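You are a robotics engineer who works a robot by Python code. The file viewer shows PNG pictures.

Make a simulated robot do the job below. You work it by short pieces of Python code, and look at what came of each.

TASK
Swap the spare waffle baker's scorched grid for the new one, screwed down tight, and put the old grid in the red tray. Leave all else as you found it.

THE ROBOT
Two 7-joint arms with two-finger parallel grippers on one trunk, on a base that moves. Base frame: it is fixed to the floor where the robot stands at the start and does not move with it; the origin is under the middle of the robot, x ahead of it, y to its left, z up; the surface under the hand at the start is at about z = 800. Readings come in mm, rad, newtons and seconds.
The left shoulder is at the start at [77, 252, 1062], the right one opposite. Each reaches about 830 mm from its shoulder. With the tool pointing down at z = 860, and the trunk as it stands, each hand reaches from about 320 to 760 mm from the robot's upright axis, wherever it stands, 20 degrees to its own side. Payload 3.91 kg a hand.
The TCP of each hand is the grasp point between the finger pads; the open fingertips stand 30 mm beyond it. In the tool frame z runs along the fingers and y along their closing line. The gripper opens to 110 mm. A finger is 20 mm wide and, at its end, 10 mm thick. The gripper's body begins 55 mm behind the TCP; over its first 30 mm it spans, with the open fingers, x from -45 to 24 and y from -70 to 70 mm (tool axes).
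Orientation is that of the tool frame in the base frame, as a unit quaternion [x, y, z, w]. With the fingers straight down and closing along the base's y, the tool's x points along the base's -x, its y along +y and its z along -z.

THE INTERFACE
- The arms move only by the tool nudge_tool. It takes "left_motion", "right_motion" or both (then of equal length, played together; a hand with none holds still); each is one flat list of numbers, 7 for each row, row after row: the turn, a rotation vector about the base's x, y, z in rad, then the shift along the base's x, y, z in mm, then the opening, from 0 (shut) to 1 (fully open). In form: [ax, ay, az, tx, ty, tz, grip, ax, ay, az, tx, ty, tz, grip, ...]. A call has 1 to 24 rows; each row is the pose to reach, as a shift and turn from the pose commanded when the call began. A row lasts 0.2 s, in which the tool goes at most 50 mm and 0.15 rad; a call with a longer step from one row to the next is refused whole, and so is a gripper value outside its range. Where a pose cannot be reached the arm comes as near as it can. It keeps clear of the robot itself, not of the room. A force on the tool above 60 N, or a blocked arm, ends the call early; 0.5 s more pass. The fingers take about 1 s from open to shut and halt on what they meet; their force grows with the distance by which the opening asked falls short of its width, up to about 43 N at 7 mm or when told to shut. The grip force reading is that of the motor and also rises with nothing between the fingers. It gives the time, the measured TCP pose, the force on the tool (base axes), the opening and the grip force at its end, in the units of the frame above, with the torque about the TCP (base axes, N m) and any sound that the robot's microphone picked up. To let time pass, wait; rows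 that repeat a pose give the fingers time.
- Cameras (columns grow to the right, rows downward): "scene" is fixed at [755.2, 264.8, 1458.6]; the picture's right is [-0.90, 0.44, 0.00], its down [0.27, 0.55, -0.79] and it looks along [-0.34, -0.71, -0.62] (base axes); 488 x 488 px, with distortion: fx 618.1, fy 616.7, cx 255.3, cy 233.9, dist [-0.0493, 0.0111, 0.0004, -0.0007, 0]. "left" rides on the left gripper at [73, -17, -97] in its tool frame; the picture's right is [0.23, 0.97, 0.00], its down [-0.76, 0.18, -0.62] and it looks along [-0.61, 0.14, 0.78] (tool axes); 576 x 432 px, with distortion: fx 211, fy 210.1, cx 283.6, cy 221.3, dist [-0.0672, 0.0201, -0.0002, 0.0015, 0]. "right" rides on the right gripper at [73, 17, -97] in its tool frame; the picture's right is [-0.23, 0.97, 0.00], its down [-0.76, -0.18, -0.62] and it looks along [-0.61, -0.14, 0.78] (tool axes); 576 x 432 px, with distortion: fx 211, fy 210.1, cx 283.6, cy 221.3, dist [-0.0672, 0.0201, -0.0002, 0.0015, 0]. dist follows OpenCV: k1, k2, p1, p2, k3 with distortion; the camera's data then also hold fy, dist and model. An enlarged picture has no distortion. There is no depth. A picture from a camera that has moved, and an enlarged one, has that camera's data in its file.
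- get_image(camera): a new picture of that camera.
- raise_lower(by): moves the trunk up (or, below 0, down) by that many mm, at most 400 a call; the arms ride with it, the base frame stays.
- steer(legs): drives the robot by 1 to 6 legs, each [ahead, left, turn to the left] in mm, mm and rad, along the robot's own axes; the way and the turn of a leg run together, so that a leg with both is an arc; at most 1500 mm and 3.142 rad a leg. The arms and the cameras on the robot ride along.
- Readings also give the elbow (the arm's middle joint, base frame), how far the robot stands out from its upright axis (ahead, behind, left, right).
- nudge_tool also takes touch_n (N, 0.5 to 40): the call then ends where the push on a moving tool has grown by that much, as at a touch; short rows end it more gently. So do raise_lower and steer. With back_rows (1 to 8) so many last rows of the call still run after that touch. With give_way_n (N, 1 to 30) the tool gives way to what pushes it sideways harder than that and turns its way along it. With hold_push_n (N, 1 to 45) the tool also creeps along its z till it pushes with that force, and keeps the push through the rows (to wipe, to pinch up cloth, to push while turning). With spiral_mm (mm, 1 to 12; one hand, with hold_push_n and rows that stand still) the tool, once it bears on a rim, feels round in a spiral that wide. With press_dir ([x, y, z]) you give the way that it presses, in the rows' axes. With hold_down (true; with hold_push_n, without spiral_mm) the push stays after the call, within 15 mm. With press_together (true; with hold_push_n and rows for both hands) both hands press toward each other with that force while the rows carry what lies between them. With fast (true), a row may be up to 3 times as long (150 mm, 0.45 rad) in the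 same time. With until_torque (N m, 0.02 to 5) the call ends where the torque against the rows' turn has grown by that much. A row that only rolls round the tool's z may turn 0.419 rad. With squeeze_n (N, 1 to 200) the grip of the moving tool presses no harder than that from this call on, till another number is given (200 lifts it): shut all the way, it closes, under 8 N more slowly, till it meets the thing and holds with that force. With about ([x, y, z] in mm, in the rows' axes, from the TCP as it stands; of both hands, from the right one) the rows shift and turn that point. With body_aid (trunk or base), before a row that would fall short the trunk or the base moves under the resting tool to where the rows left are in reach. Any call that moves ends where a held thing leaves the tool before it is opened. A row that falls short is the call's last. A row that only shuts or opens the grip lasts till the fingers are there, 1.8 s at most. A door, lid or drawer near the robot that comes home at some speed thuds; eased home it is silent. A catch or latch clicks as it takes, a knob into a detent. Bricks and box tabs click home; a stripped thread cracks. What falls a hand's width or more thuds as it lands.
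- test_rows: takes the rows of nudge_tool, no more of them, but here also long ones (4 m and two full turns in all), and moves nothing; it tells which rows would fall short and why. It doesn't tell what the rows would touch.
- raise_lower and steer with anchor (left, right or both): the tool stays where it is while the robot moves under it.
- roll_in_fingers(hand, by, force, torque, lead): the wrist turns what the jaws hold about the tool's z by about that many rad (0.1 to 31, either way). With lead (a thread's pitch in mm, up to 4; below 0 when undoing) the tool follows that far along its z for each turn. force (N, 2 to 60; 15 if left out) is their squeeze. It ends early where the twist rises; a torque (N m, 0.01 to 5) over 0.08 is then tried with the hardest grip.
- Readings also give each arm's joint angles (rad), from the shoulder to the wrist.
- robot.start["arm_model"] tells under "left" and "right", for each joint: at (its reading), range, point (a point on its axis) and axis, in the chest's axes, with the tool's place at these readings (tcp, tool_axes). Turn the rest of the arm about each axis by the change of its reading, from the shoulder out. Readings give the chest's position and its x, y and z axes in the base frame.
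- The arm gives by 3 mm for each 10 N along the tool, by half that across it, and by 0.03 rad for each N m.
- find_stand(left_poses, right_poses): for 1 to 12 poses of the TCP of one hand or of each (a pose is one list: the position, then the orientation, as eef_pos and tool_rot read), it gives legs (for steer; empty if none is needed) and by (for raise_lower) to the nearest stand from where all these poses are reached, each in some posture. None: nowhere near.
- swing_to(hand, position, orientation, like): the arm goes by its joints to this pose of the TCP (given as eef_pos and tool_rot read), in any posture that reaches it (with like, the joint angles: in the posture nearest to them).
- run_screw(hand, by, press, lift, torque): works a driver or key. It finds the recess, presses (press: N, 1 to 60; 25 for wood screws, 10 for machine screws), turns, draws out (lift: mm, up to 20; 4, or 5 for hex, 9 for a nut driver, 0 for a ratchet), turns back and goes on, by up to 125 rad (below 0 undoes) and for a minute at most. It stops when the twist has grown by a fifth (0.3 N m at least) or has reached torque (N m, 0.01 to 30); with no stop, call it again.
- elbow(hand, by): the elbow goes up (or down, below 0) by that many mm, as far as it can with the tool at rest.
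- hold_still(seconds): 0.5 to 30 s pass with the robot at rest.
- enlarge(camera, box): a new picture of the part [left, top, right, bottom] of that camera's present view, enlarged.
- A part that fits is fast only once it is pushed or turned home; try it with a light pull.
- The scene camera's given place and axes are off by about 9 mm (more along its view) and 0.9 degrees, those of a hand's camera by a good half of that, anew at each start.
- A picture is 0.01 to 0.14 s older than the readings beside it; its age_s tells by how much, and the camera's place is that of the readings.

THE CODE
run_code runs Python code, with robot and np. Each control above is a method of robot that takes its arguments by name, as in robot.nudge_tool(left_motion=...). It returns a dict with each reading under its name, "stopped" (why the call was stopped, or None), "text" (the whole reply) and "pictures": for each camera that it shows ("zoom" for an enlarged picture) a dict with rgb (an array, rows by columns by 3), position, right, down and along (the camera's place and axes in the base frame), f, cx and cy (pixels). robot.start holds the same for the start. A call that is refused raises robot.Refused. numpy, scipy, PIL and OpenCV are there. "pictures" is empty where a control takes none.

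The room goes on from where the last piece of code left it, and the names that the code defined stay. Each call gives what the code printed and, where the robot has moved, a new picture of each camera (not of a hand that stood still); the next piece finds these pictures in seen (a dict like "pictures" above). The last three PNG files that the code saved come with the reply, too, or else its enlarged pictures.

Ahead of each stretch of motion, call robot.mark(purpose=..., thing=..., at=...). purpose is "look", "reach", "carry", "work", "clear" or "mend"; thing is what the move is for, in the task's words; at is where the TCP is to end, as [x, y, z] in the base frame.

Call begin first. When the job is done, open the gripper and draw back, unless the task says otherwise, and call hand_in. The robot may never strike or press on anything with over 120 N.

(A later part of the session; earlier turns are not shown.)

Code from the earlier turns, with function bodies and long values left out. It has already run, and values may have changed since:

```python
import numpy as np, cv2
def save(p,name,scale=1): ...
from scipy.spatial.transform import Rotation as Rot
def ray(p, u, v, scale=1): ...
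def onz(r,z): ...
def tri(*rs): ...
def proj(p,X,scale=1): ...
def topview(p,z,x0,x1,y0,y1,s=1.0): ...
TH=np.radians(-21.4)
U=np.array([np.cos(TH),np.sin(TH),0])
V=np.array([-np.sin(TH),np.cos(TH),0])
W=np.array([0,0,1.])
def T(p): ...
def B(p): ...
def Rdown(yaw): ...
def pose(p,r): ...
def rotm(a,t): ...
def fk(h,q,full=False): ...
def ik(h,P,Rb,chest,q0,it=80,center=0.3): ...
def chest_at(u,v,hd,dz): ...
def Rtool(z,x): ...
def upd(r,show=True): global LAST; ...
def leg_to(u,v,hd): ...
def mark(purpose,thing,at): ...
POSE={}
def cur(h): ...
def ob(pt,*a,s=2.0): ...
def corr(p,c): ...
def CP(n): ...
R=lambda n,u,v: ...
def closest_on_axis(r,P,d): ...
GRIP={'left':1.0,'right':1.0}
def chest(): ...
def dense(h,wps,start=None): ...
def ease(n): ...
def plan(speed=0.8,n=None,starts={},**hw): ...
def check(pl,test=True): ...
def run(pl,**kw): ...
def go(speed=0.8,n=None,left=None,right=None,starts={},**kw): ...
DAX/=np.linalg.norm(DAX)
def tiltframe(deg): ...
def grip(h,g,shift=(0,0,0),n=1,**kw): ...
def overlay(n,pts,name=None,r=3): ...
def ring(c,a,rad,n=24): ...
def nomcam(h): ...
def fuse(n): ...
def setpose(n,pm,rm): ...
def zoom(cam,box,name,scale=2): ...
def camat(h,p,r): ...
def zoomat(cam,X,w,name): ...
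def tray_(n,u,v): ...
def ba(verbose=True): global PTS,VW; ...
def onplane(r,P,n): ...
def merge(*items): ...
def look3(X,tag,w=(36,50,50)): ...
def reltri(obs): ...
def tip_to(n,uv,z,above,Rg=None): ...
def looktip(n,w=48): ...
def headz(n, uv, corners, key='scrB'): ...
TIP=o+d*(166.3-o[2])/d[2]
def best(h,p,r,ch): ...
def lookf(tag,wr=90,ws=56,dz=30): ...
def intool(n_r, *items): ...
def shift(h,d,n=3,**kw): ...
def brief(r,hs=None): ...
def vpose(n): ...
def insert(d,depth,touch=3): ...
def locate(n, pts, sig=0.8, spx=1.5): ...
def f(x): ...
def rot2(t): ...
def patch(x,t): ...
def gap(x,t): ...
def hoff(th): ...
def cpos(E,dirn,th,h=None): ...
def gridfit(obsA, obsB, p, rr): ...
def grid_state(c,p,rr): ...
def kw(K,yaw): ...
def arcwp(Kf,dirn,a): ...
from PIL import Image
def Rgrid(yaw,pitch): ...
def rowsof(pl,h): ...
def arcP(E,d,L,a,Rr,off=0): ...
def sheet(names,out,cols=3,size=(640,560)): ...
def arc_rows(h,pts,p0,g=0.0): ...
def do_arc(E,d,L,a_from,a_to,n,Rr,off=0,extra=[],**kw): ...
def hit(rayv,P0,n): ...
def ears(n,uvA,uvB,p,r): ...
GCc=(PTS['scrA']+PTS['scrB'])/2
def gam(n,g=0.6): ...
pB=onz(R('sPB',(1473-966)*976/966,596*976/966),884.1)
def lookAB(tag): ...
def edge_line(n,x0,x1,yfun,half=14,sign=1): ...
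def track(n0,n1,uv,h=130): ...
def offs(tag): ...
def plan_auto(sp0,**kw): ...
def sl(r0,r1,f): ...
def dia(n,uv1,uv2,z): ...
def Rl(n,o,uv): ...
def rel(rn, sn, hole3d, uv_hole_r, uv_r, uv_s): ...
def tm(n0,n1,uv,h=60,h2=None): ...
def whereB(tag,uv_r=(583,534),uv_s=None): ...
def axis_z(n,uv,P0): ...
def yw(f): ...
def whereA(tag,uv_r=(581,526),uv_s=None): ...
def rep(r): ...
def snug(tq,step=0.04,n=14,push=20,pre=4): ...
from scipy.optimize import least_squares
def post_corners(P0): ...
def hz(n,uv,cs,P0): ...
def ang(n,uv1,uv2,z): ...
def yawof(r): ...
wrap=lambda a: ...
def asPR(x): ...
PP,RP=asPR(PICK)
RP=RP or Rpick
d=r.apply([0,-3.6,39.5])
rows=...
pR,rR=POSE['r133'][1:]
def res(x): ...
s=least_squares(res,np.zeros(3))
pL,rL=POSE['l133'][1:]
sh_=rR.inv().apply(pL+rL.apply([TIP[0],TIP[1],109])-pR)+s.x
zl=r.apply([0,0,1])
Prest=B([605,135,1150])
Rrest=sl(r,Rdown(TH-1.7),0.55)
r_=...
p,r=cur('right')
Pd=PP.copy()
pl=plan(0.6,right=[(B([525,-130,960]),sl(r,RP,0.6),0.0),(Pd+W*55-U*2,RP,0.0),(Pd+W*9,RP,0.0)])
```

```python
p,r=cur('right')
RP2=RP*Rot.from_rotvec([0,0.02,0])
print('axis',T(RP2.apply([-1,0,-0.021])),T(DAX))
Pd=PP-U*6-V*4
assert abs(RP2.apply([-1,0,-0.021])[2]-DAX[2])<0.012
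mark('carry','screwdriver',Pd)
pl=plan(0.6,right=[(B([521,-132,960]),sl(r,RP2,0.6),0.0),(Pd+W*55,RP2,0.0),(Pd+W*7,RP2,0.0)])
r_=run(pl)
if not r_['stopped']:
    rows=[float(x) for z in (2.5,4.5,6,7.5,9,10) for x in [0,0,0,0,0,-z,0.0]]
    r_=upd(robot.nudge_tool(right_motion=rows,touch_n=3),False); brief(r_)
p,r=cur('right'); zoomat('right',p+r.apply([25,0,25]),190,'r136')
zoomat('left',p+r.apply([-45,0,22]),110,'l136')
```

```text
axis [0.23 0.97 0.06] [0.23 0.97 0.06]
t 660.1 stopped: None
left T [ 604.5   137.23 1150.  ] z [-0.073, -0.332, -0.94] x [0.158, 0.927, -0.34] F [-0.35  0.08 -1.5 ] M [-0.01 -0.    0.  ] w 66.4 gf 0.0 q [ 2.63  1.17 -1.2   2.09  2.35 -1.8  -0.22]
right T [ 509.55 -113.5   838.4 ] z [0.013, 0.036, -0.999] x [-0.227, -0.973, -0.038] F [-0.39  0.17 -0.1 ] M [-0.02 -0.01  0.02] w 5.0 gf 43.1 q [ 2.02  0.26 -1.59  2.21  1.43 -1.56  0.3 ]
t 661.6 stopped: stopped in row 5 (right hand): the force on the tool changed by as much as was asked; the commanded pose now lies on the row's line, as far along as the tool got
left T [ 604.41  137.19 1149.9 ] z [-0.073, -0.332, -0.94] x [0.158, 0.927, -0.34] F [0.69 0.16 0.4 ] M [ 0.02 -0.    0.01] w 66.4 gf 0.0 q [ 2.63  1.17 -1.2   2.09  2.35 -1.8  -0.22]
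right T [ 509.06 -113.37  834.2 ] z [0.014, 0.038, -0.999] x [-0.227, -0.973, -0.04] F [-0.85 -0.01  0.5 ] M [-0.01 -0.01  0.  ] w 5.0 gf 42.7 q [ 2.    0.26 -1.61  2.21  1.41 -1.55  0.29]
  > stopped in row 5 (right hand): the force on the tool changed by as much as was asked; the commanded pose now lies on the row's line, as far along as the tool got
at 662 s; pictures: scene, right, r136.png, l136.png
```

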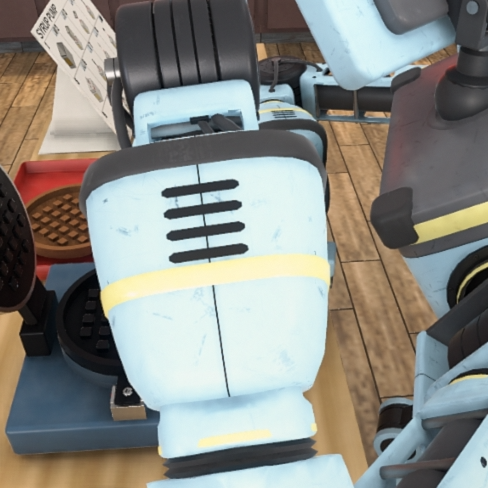

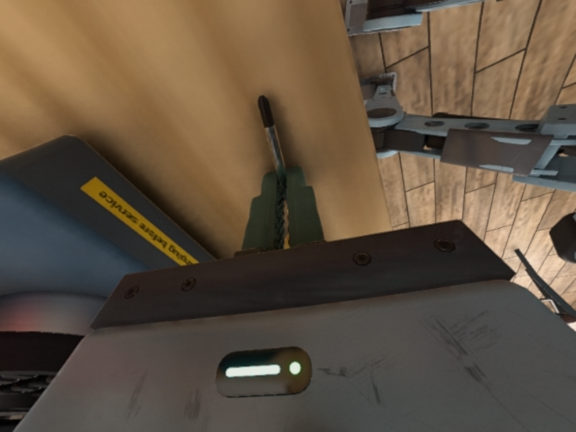

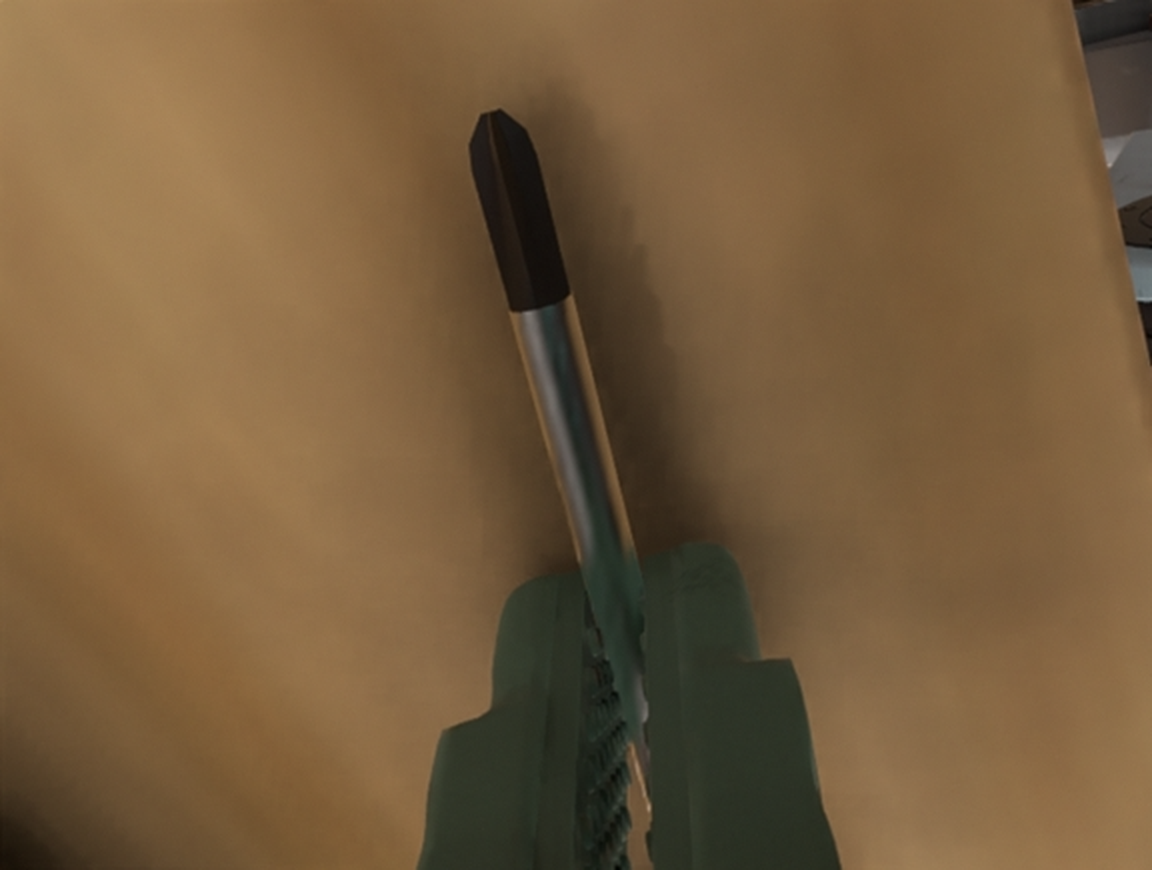

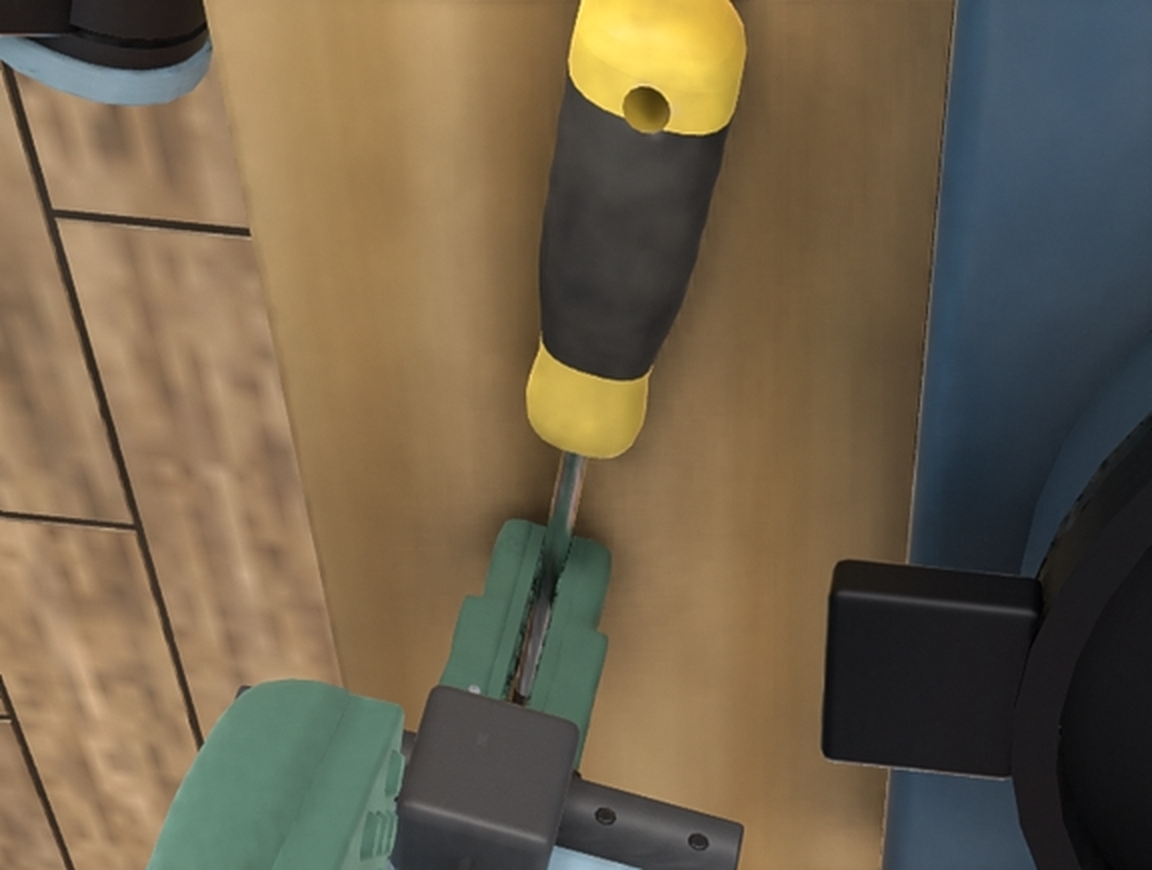

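```python
p,r=cur('right')
Pend=B([490,-290,1020])
mark('clear','screwdriver',Pend)
r_=grip('right',0.28,shift=(0,0,-0.5))
print([l for l in r_['text'].split('\n') if 'sound' in l.lower() or 'heard' in l.lower() or 'micro' in l.lower()])
p,r=cur('right'); zoomat('right',p+r.apply([25,0,25]),190,'r137')
zoomat('left',p+r.apply([-45,0,22]),130,'l137')
```

```text
t 662.4 stopped: None
left T [ 604.5   137.23 1149.9 ] z [-0.073, -0.332, -0.94] x [0.158, 0.927, -0.34] F [0.08 0.35 0.3 ] M [-0.02 -0.01  0.  ] w 66.4 gf 0.0 q [ 2.63  1.17 -1.2   2.09  2.35 -1.8  -0.22]
right T [ 508.38 -113.53  831.8 ] z [0.014, 0.038, -0.999] x [-0.227, -0.973, -0.04] F [ 0.54 -0.   -0.1 ] M [ 0.01 -0.01  0.  ] w 30.7 gf 0.1 q [ 2.    0.26 -1.61  2.21  1.41 -1.55  0.3 ]
[]
at 662 s; pictures: scene, right, r137.png, l137.png
```

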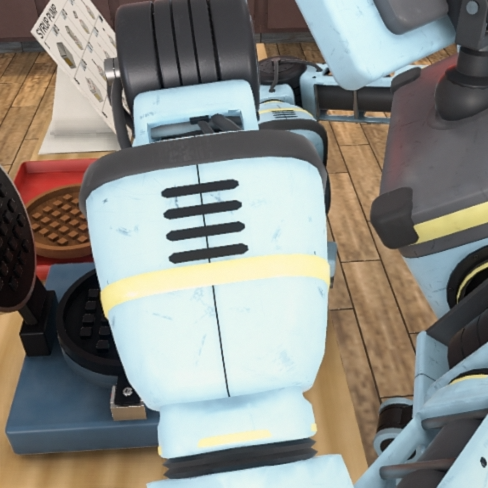

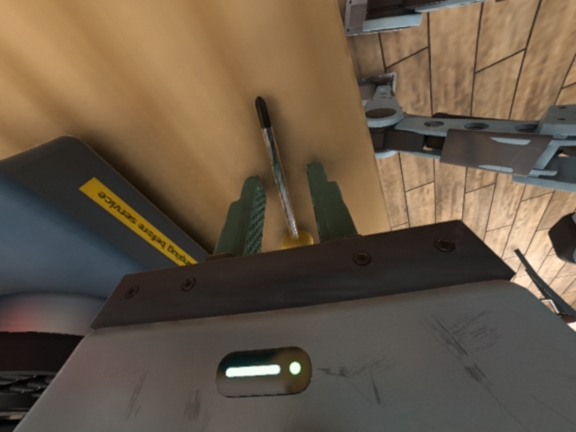

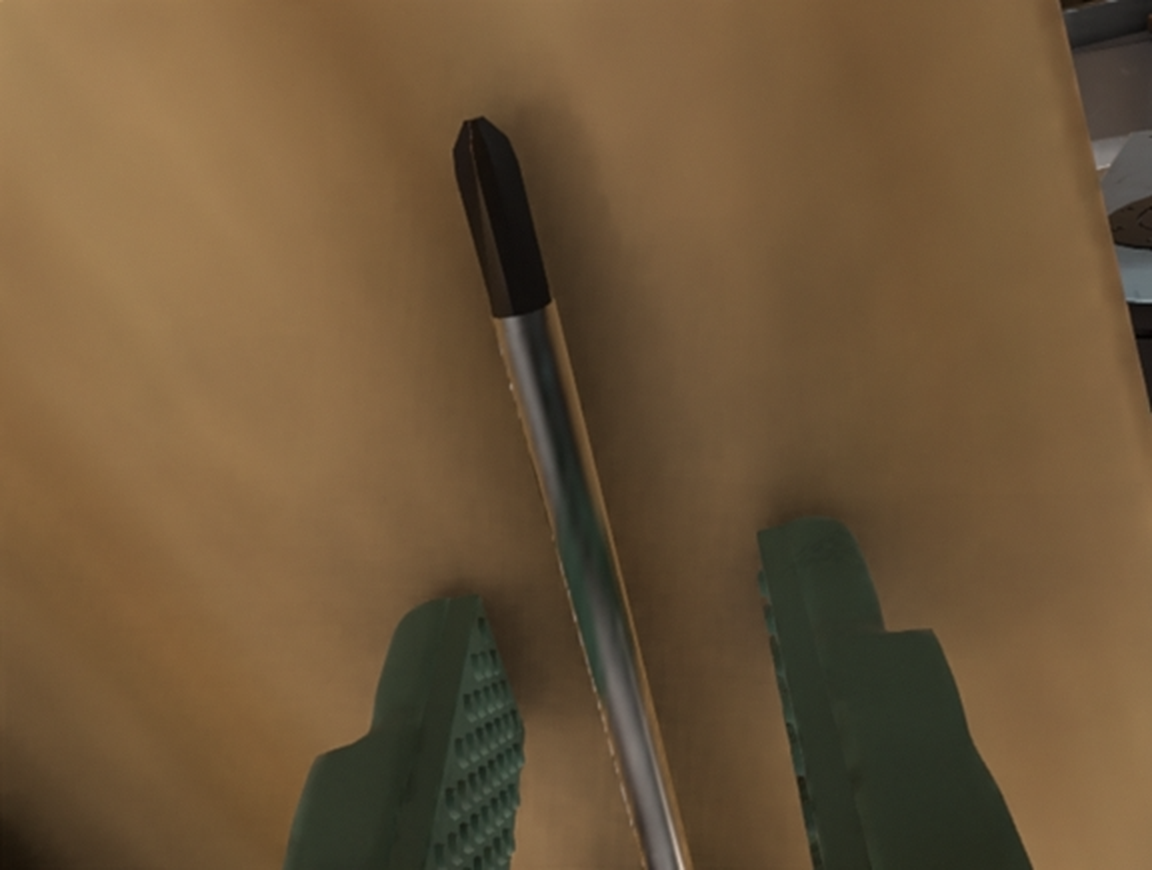

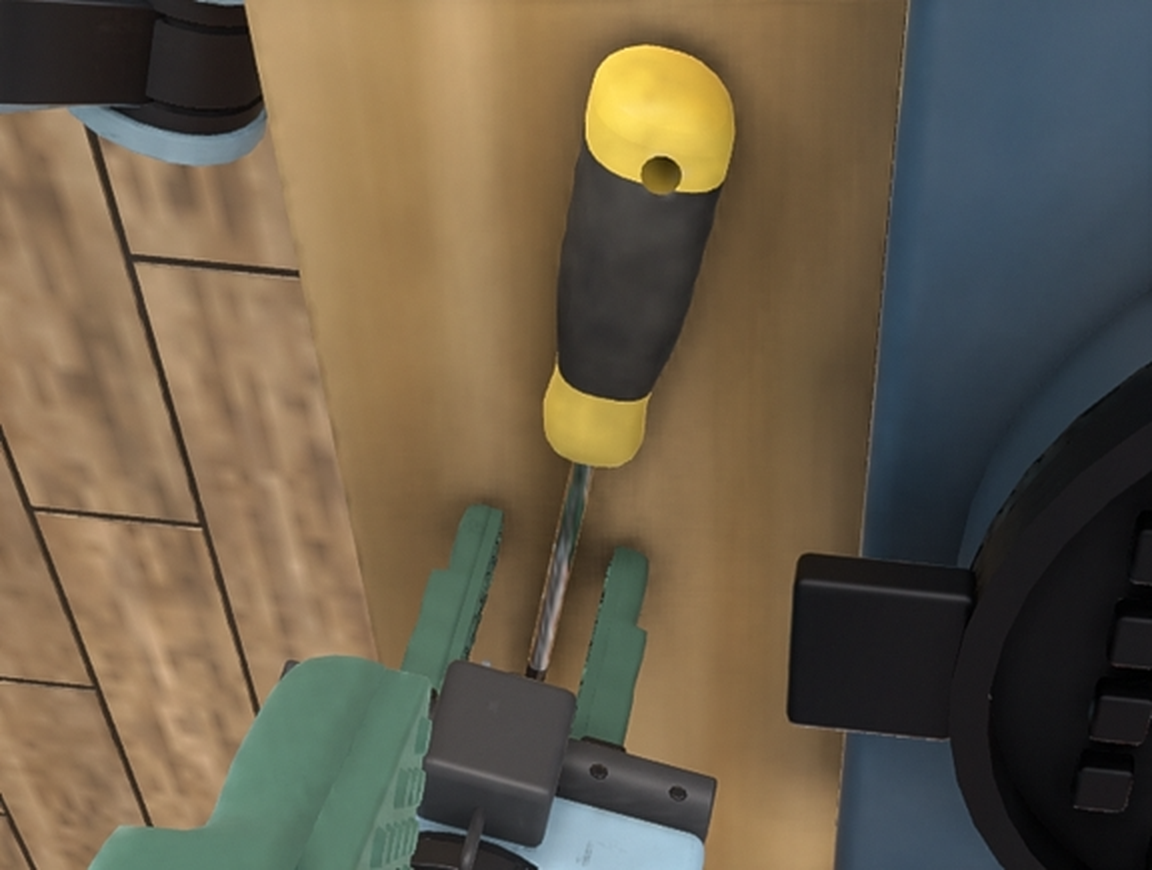

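```python
p,r=cur('right')
Rend=sl(r,POSE['r121'][2],0.75)
pl=plan(0.7,right=[(p+W*30,r,0.3),(B([500,-170,950]),sl(r,Rend,0.35),0.6),(Pend,Rend,0.8)])
check(pl)
r_=run(pl)
im=robot.get_image(camera='right'); Image.fromarray(im['pictures']['right']['rgb']).rotate(180).resize((1440,1080),Image.LANCZOS).save('r_end.png')
im=robot.get_image(camera='left'); Image.fromarray(im['pictures']['left']['rgb']).resize((1440,1080),Image.LANCZOS).save('l_end.png')
zoomat('right',B([850,-380,815]),250,'r138'); zoomat('left',B([525,-60,810]),150,'l138'); zoomat('left',GCc,190,'l139'); zoom('scene',[113,376,143,406],'s138A')
sheet(['r138','l138','l139','s138A'],'sh1',2,(1000,750))
Image.open('r_end.png').save('r_end2.png'); Image.open('l_end.png').save('l_end2.png'); Image.open('sh1.png').save('sh_end.png')
```

```text
right 12 rows; margin 0.09 err 0.0 [ 2.17  1.11 -1.1   2.41  1.95 -1.42 -0.01] [ 278.93 -600.89 1083.52]
every row is in reach
t 665.2 stopped: None
left T [ 604.41  137.19 1150.  ] z [-0.073, -0.332, -0.94] x [0.158, 0.927, -0.34] F [-0.11  0.28  0.2 ] M [0.01 0.04 0.  ] w 66.4 gf 0.0 q [ 2.63  1.17 -1.2   2.09  2.35 -1.81 -0.22]
right T [ 489.2  -289.35 1020.9 ] z [0.239, 0.388, -0.89] x [-0.426, -0.782, -0.455] F [-0.43  0.26 -0.4 ] M [ 0.02 -0.01  0.02] w 87.2 gf 0.0 q [ 2.06  1.09 -0.98  2.41  1.93 -1.47  0.01]
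at 665 s; pictures: scene, right, r_end2.png, l_end2.png, sh_end.png
```

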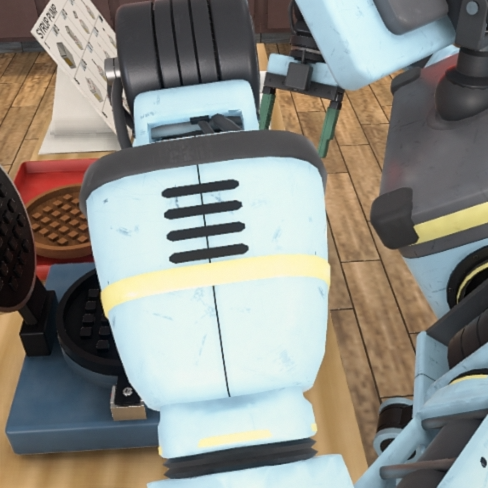

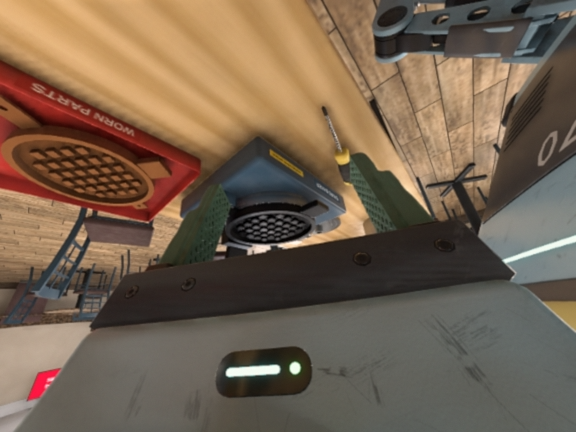

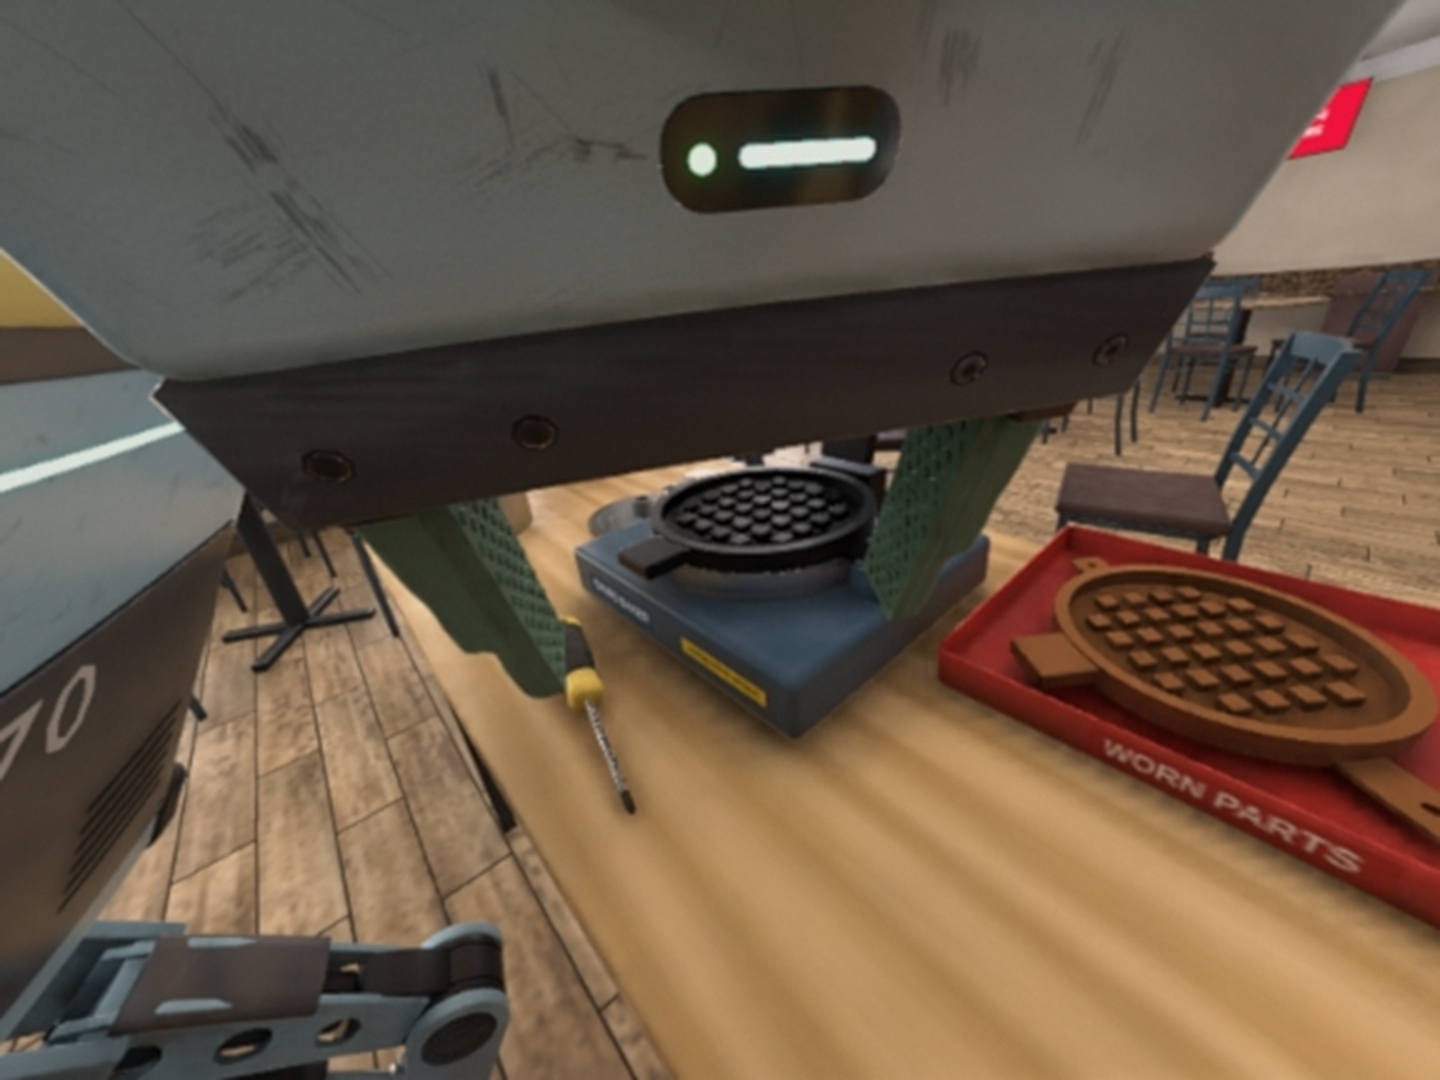

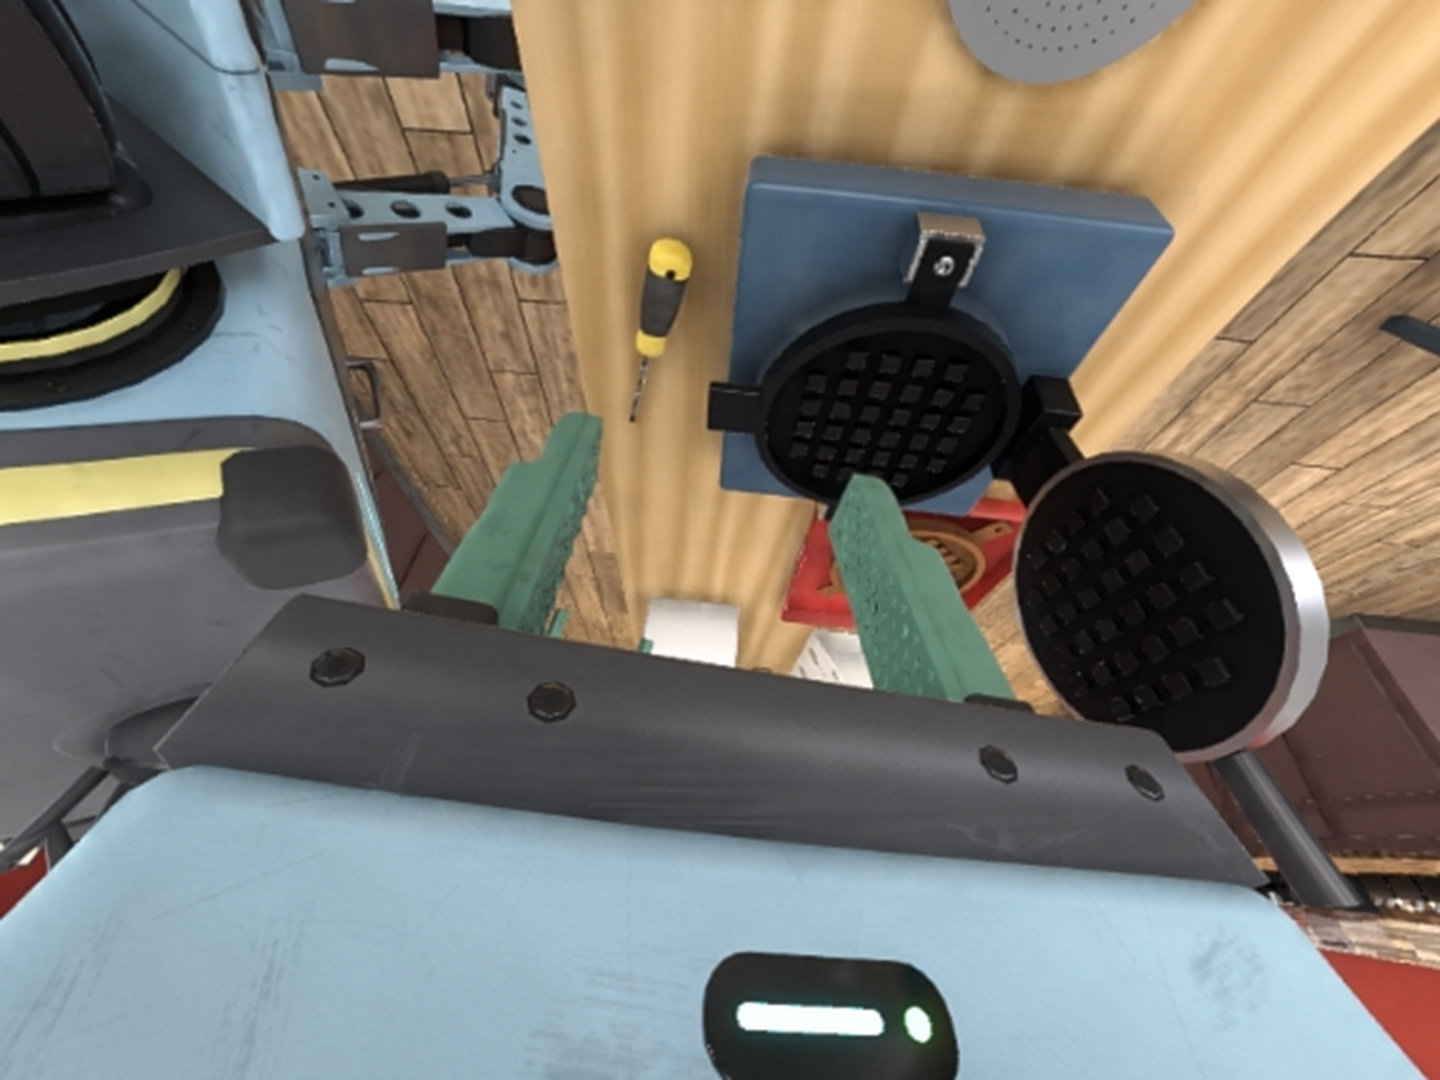

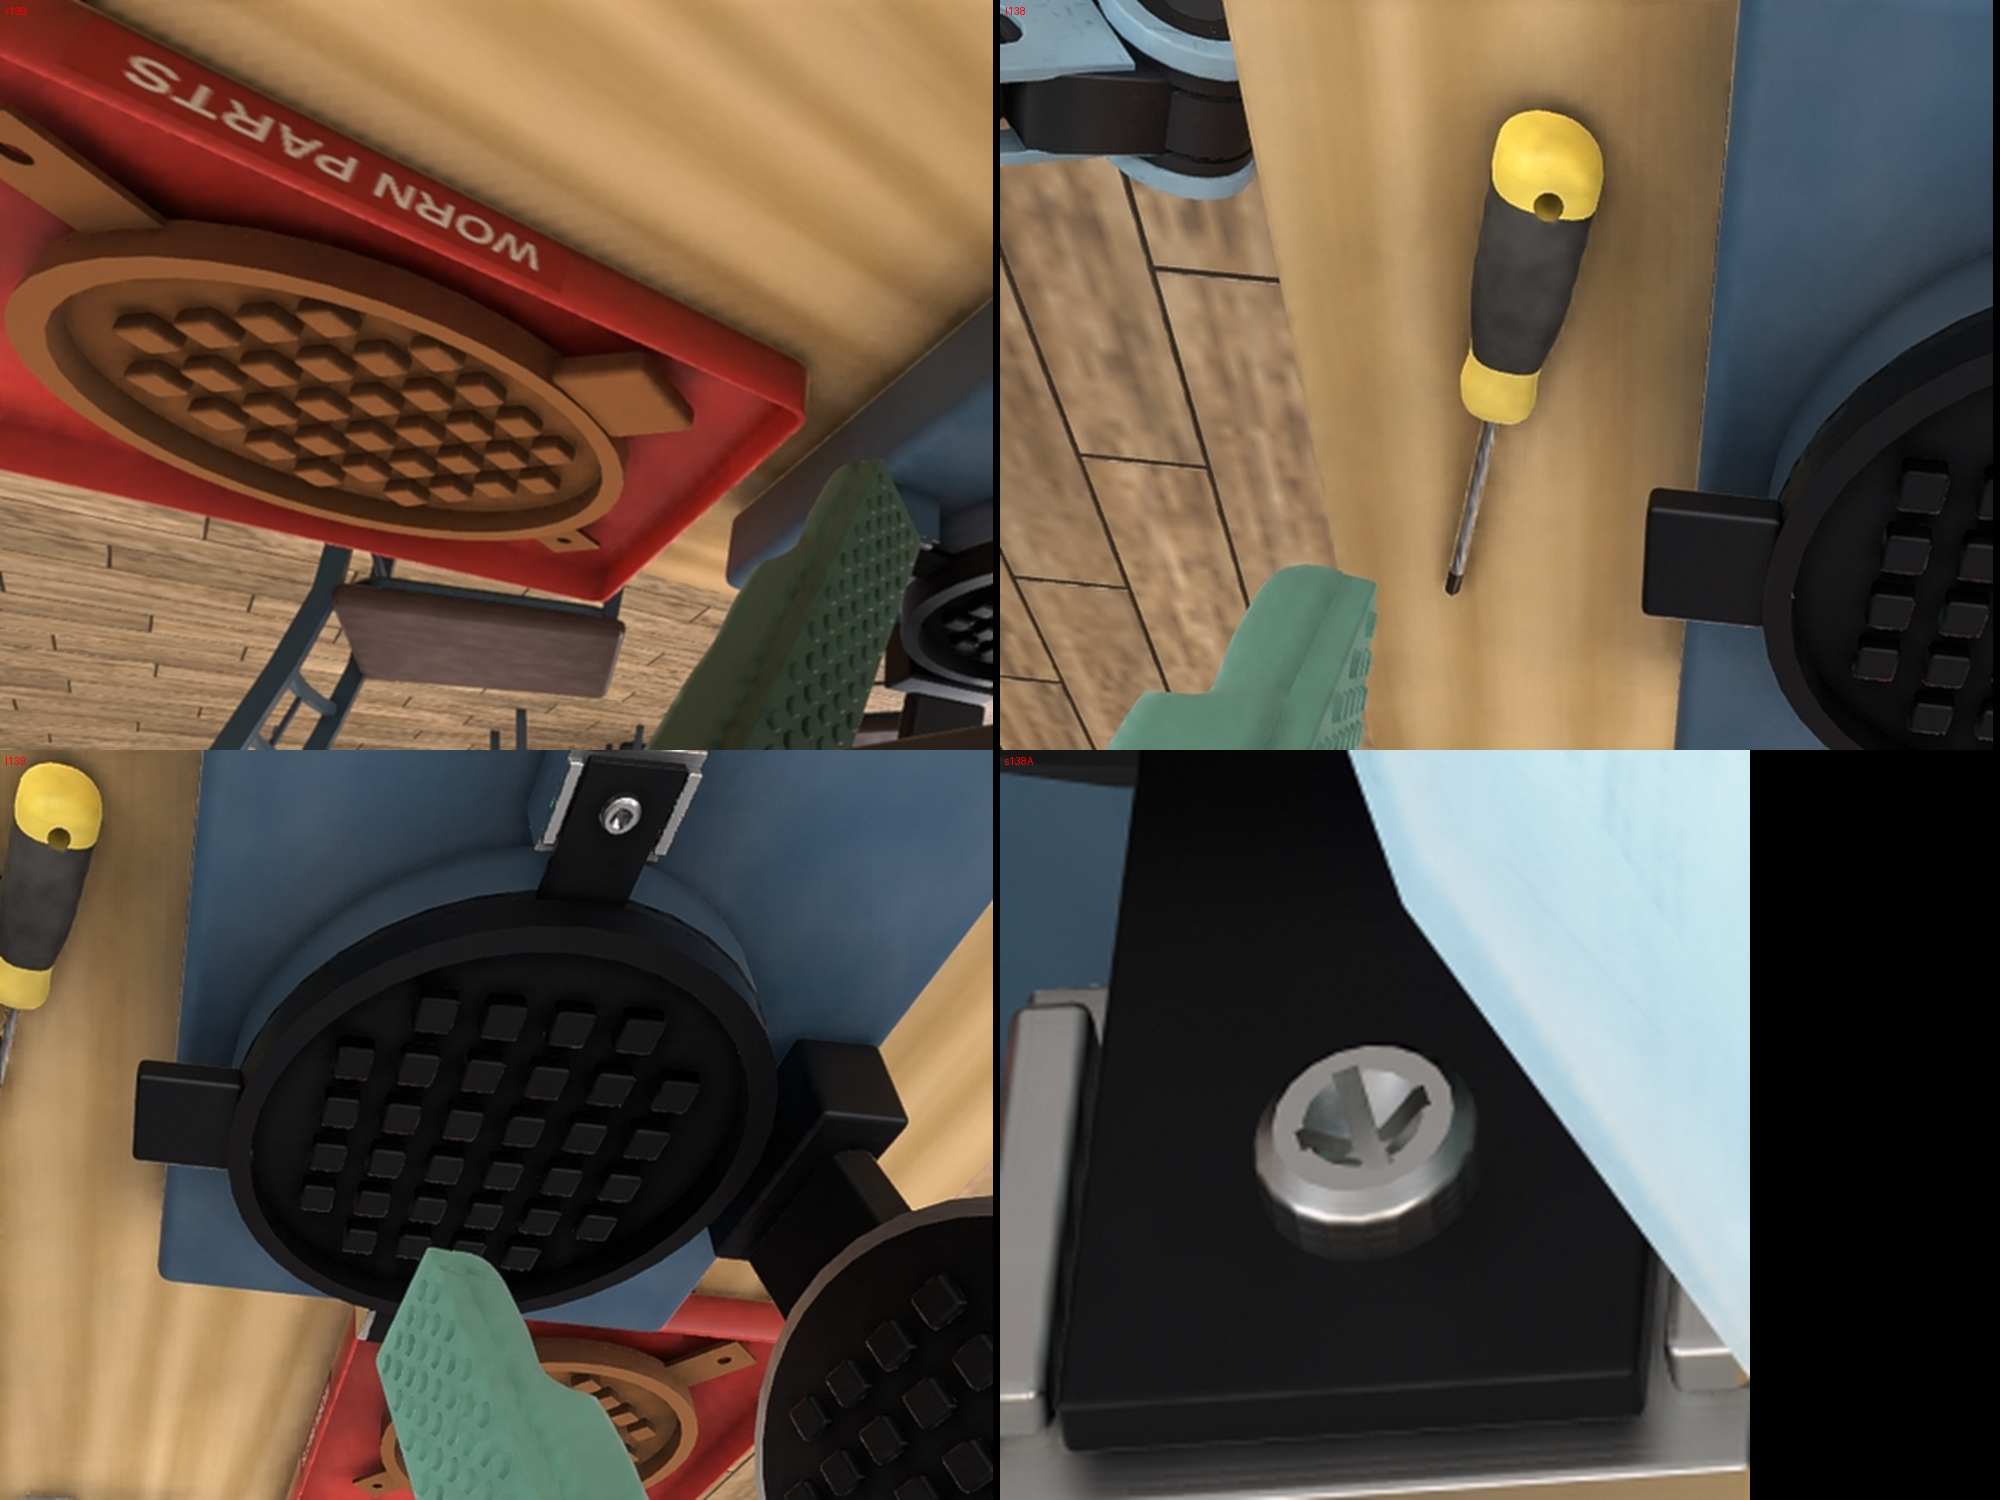

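```python
k=1152/993
print('tip',T(onz(R('l138',452*k,594*k),804)),'hang hole',T(onz(R('l138',548*k,206*k),831)),'was',T(PTS['hang']))
a=Image.fromarray(robot.start['pictures']['scene']['rgb']).resize((900,900),Image.LANCZOS)
b=Image.fromarray(robot.get_image(camera='scene')['pictures']['scene']['rgb']).resize((900,900),Image.LANCZOS)
S=Image.new('RGB',(1800,900)); S.paste(a,(0,0)); S.paste(b,(900,0)); S.save('cmp_end.png')
```

```text
tip [ 495.53 -166.9   804.  ] hang hole [543.26  17.69 831.  ] was [548.96  21.09 830.85]
at 665 s; pictures: cmp_end.png
```

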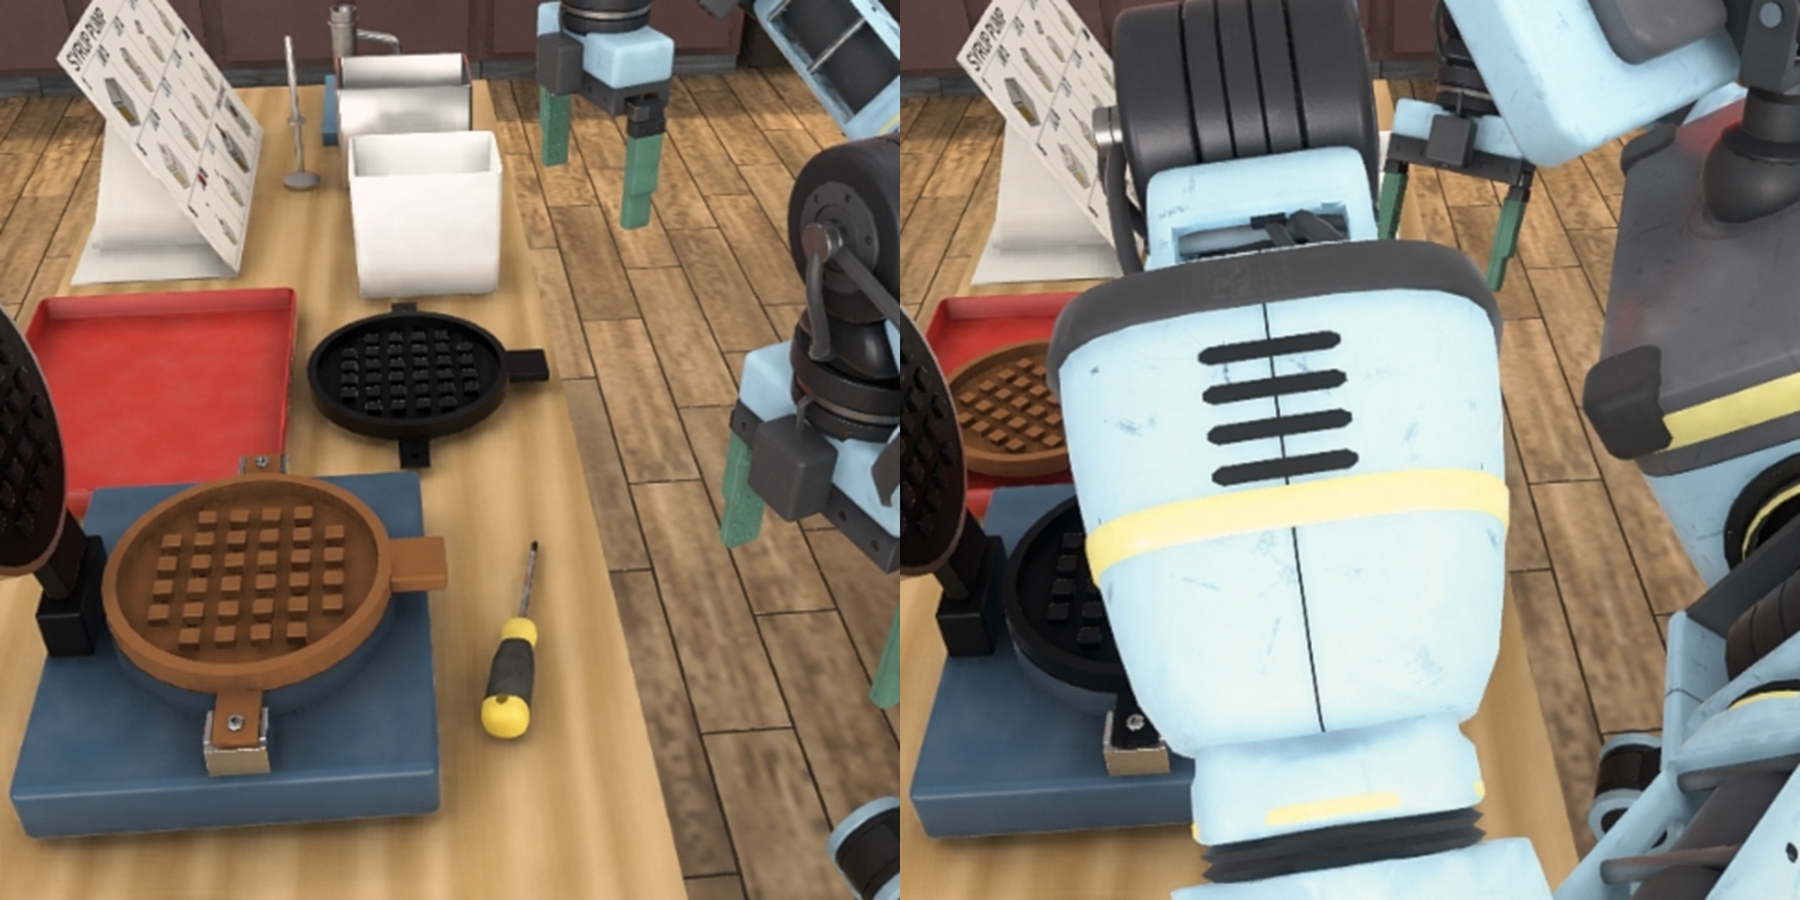

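Request:
hand_in()

```text
Handed in.
```

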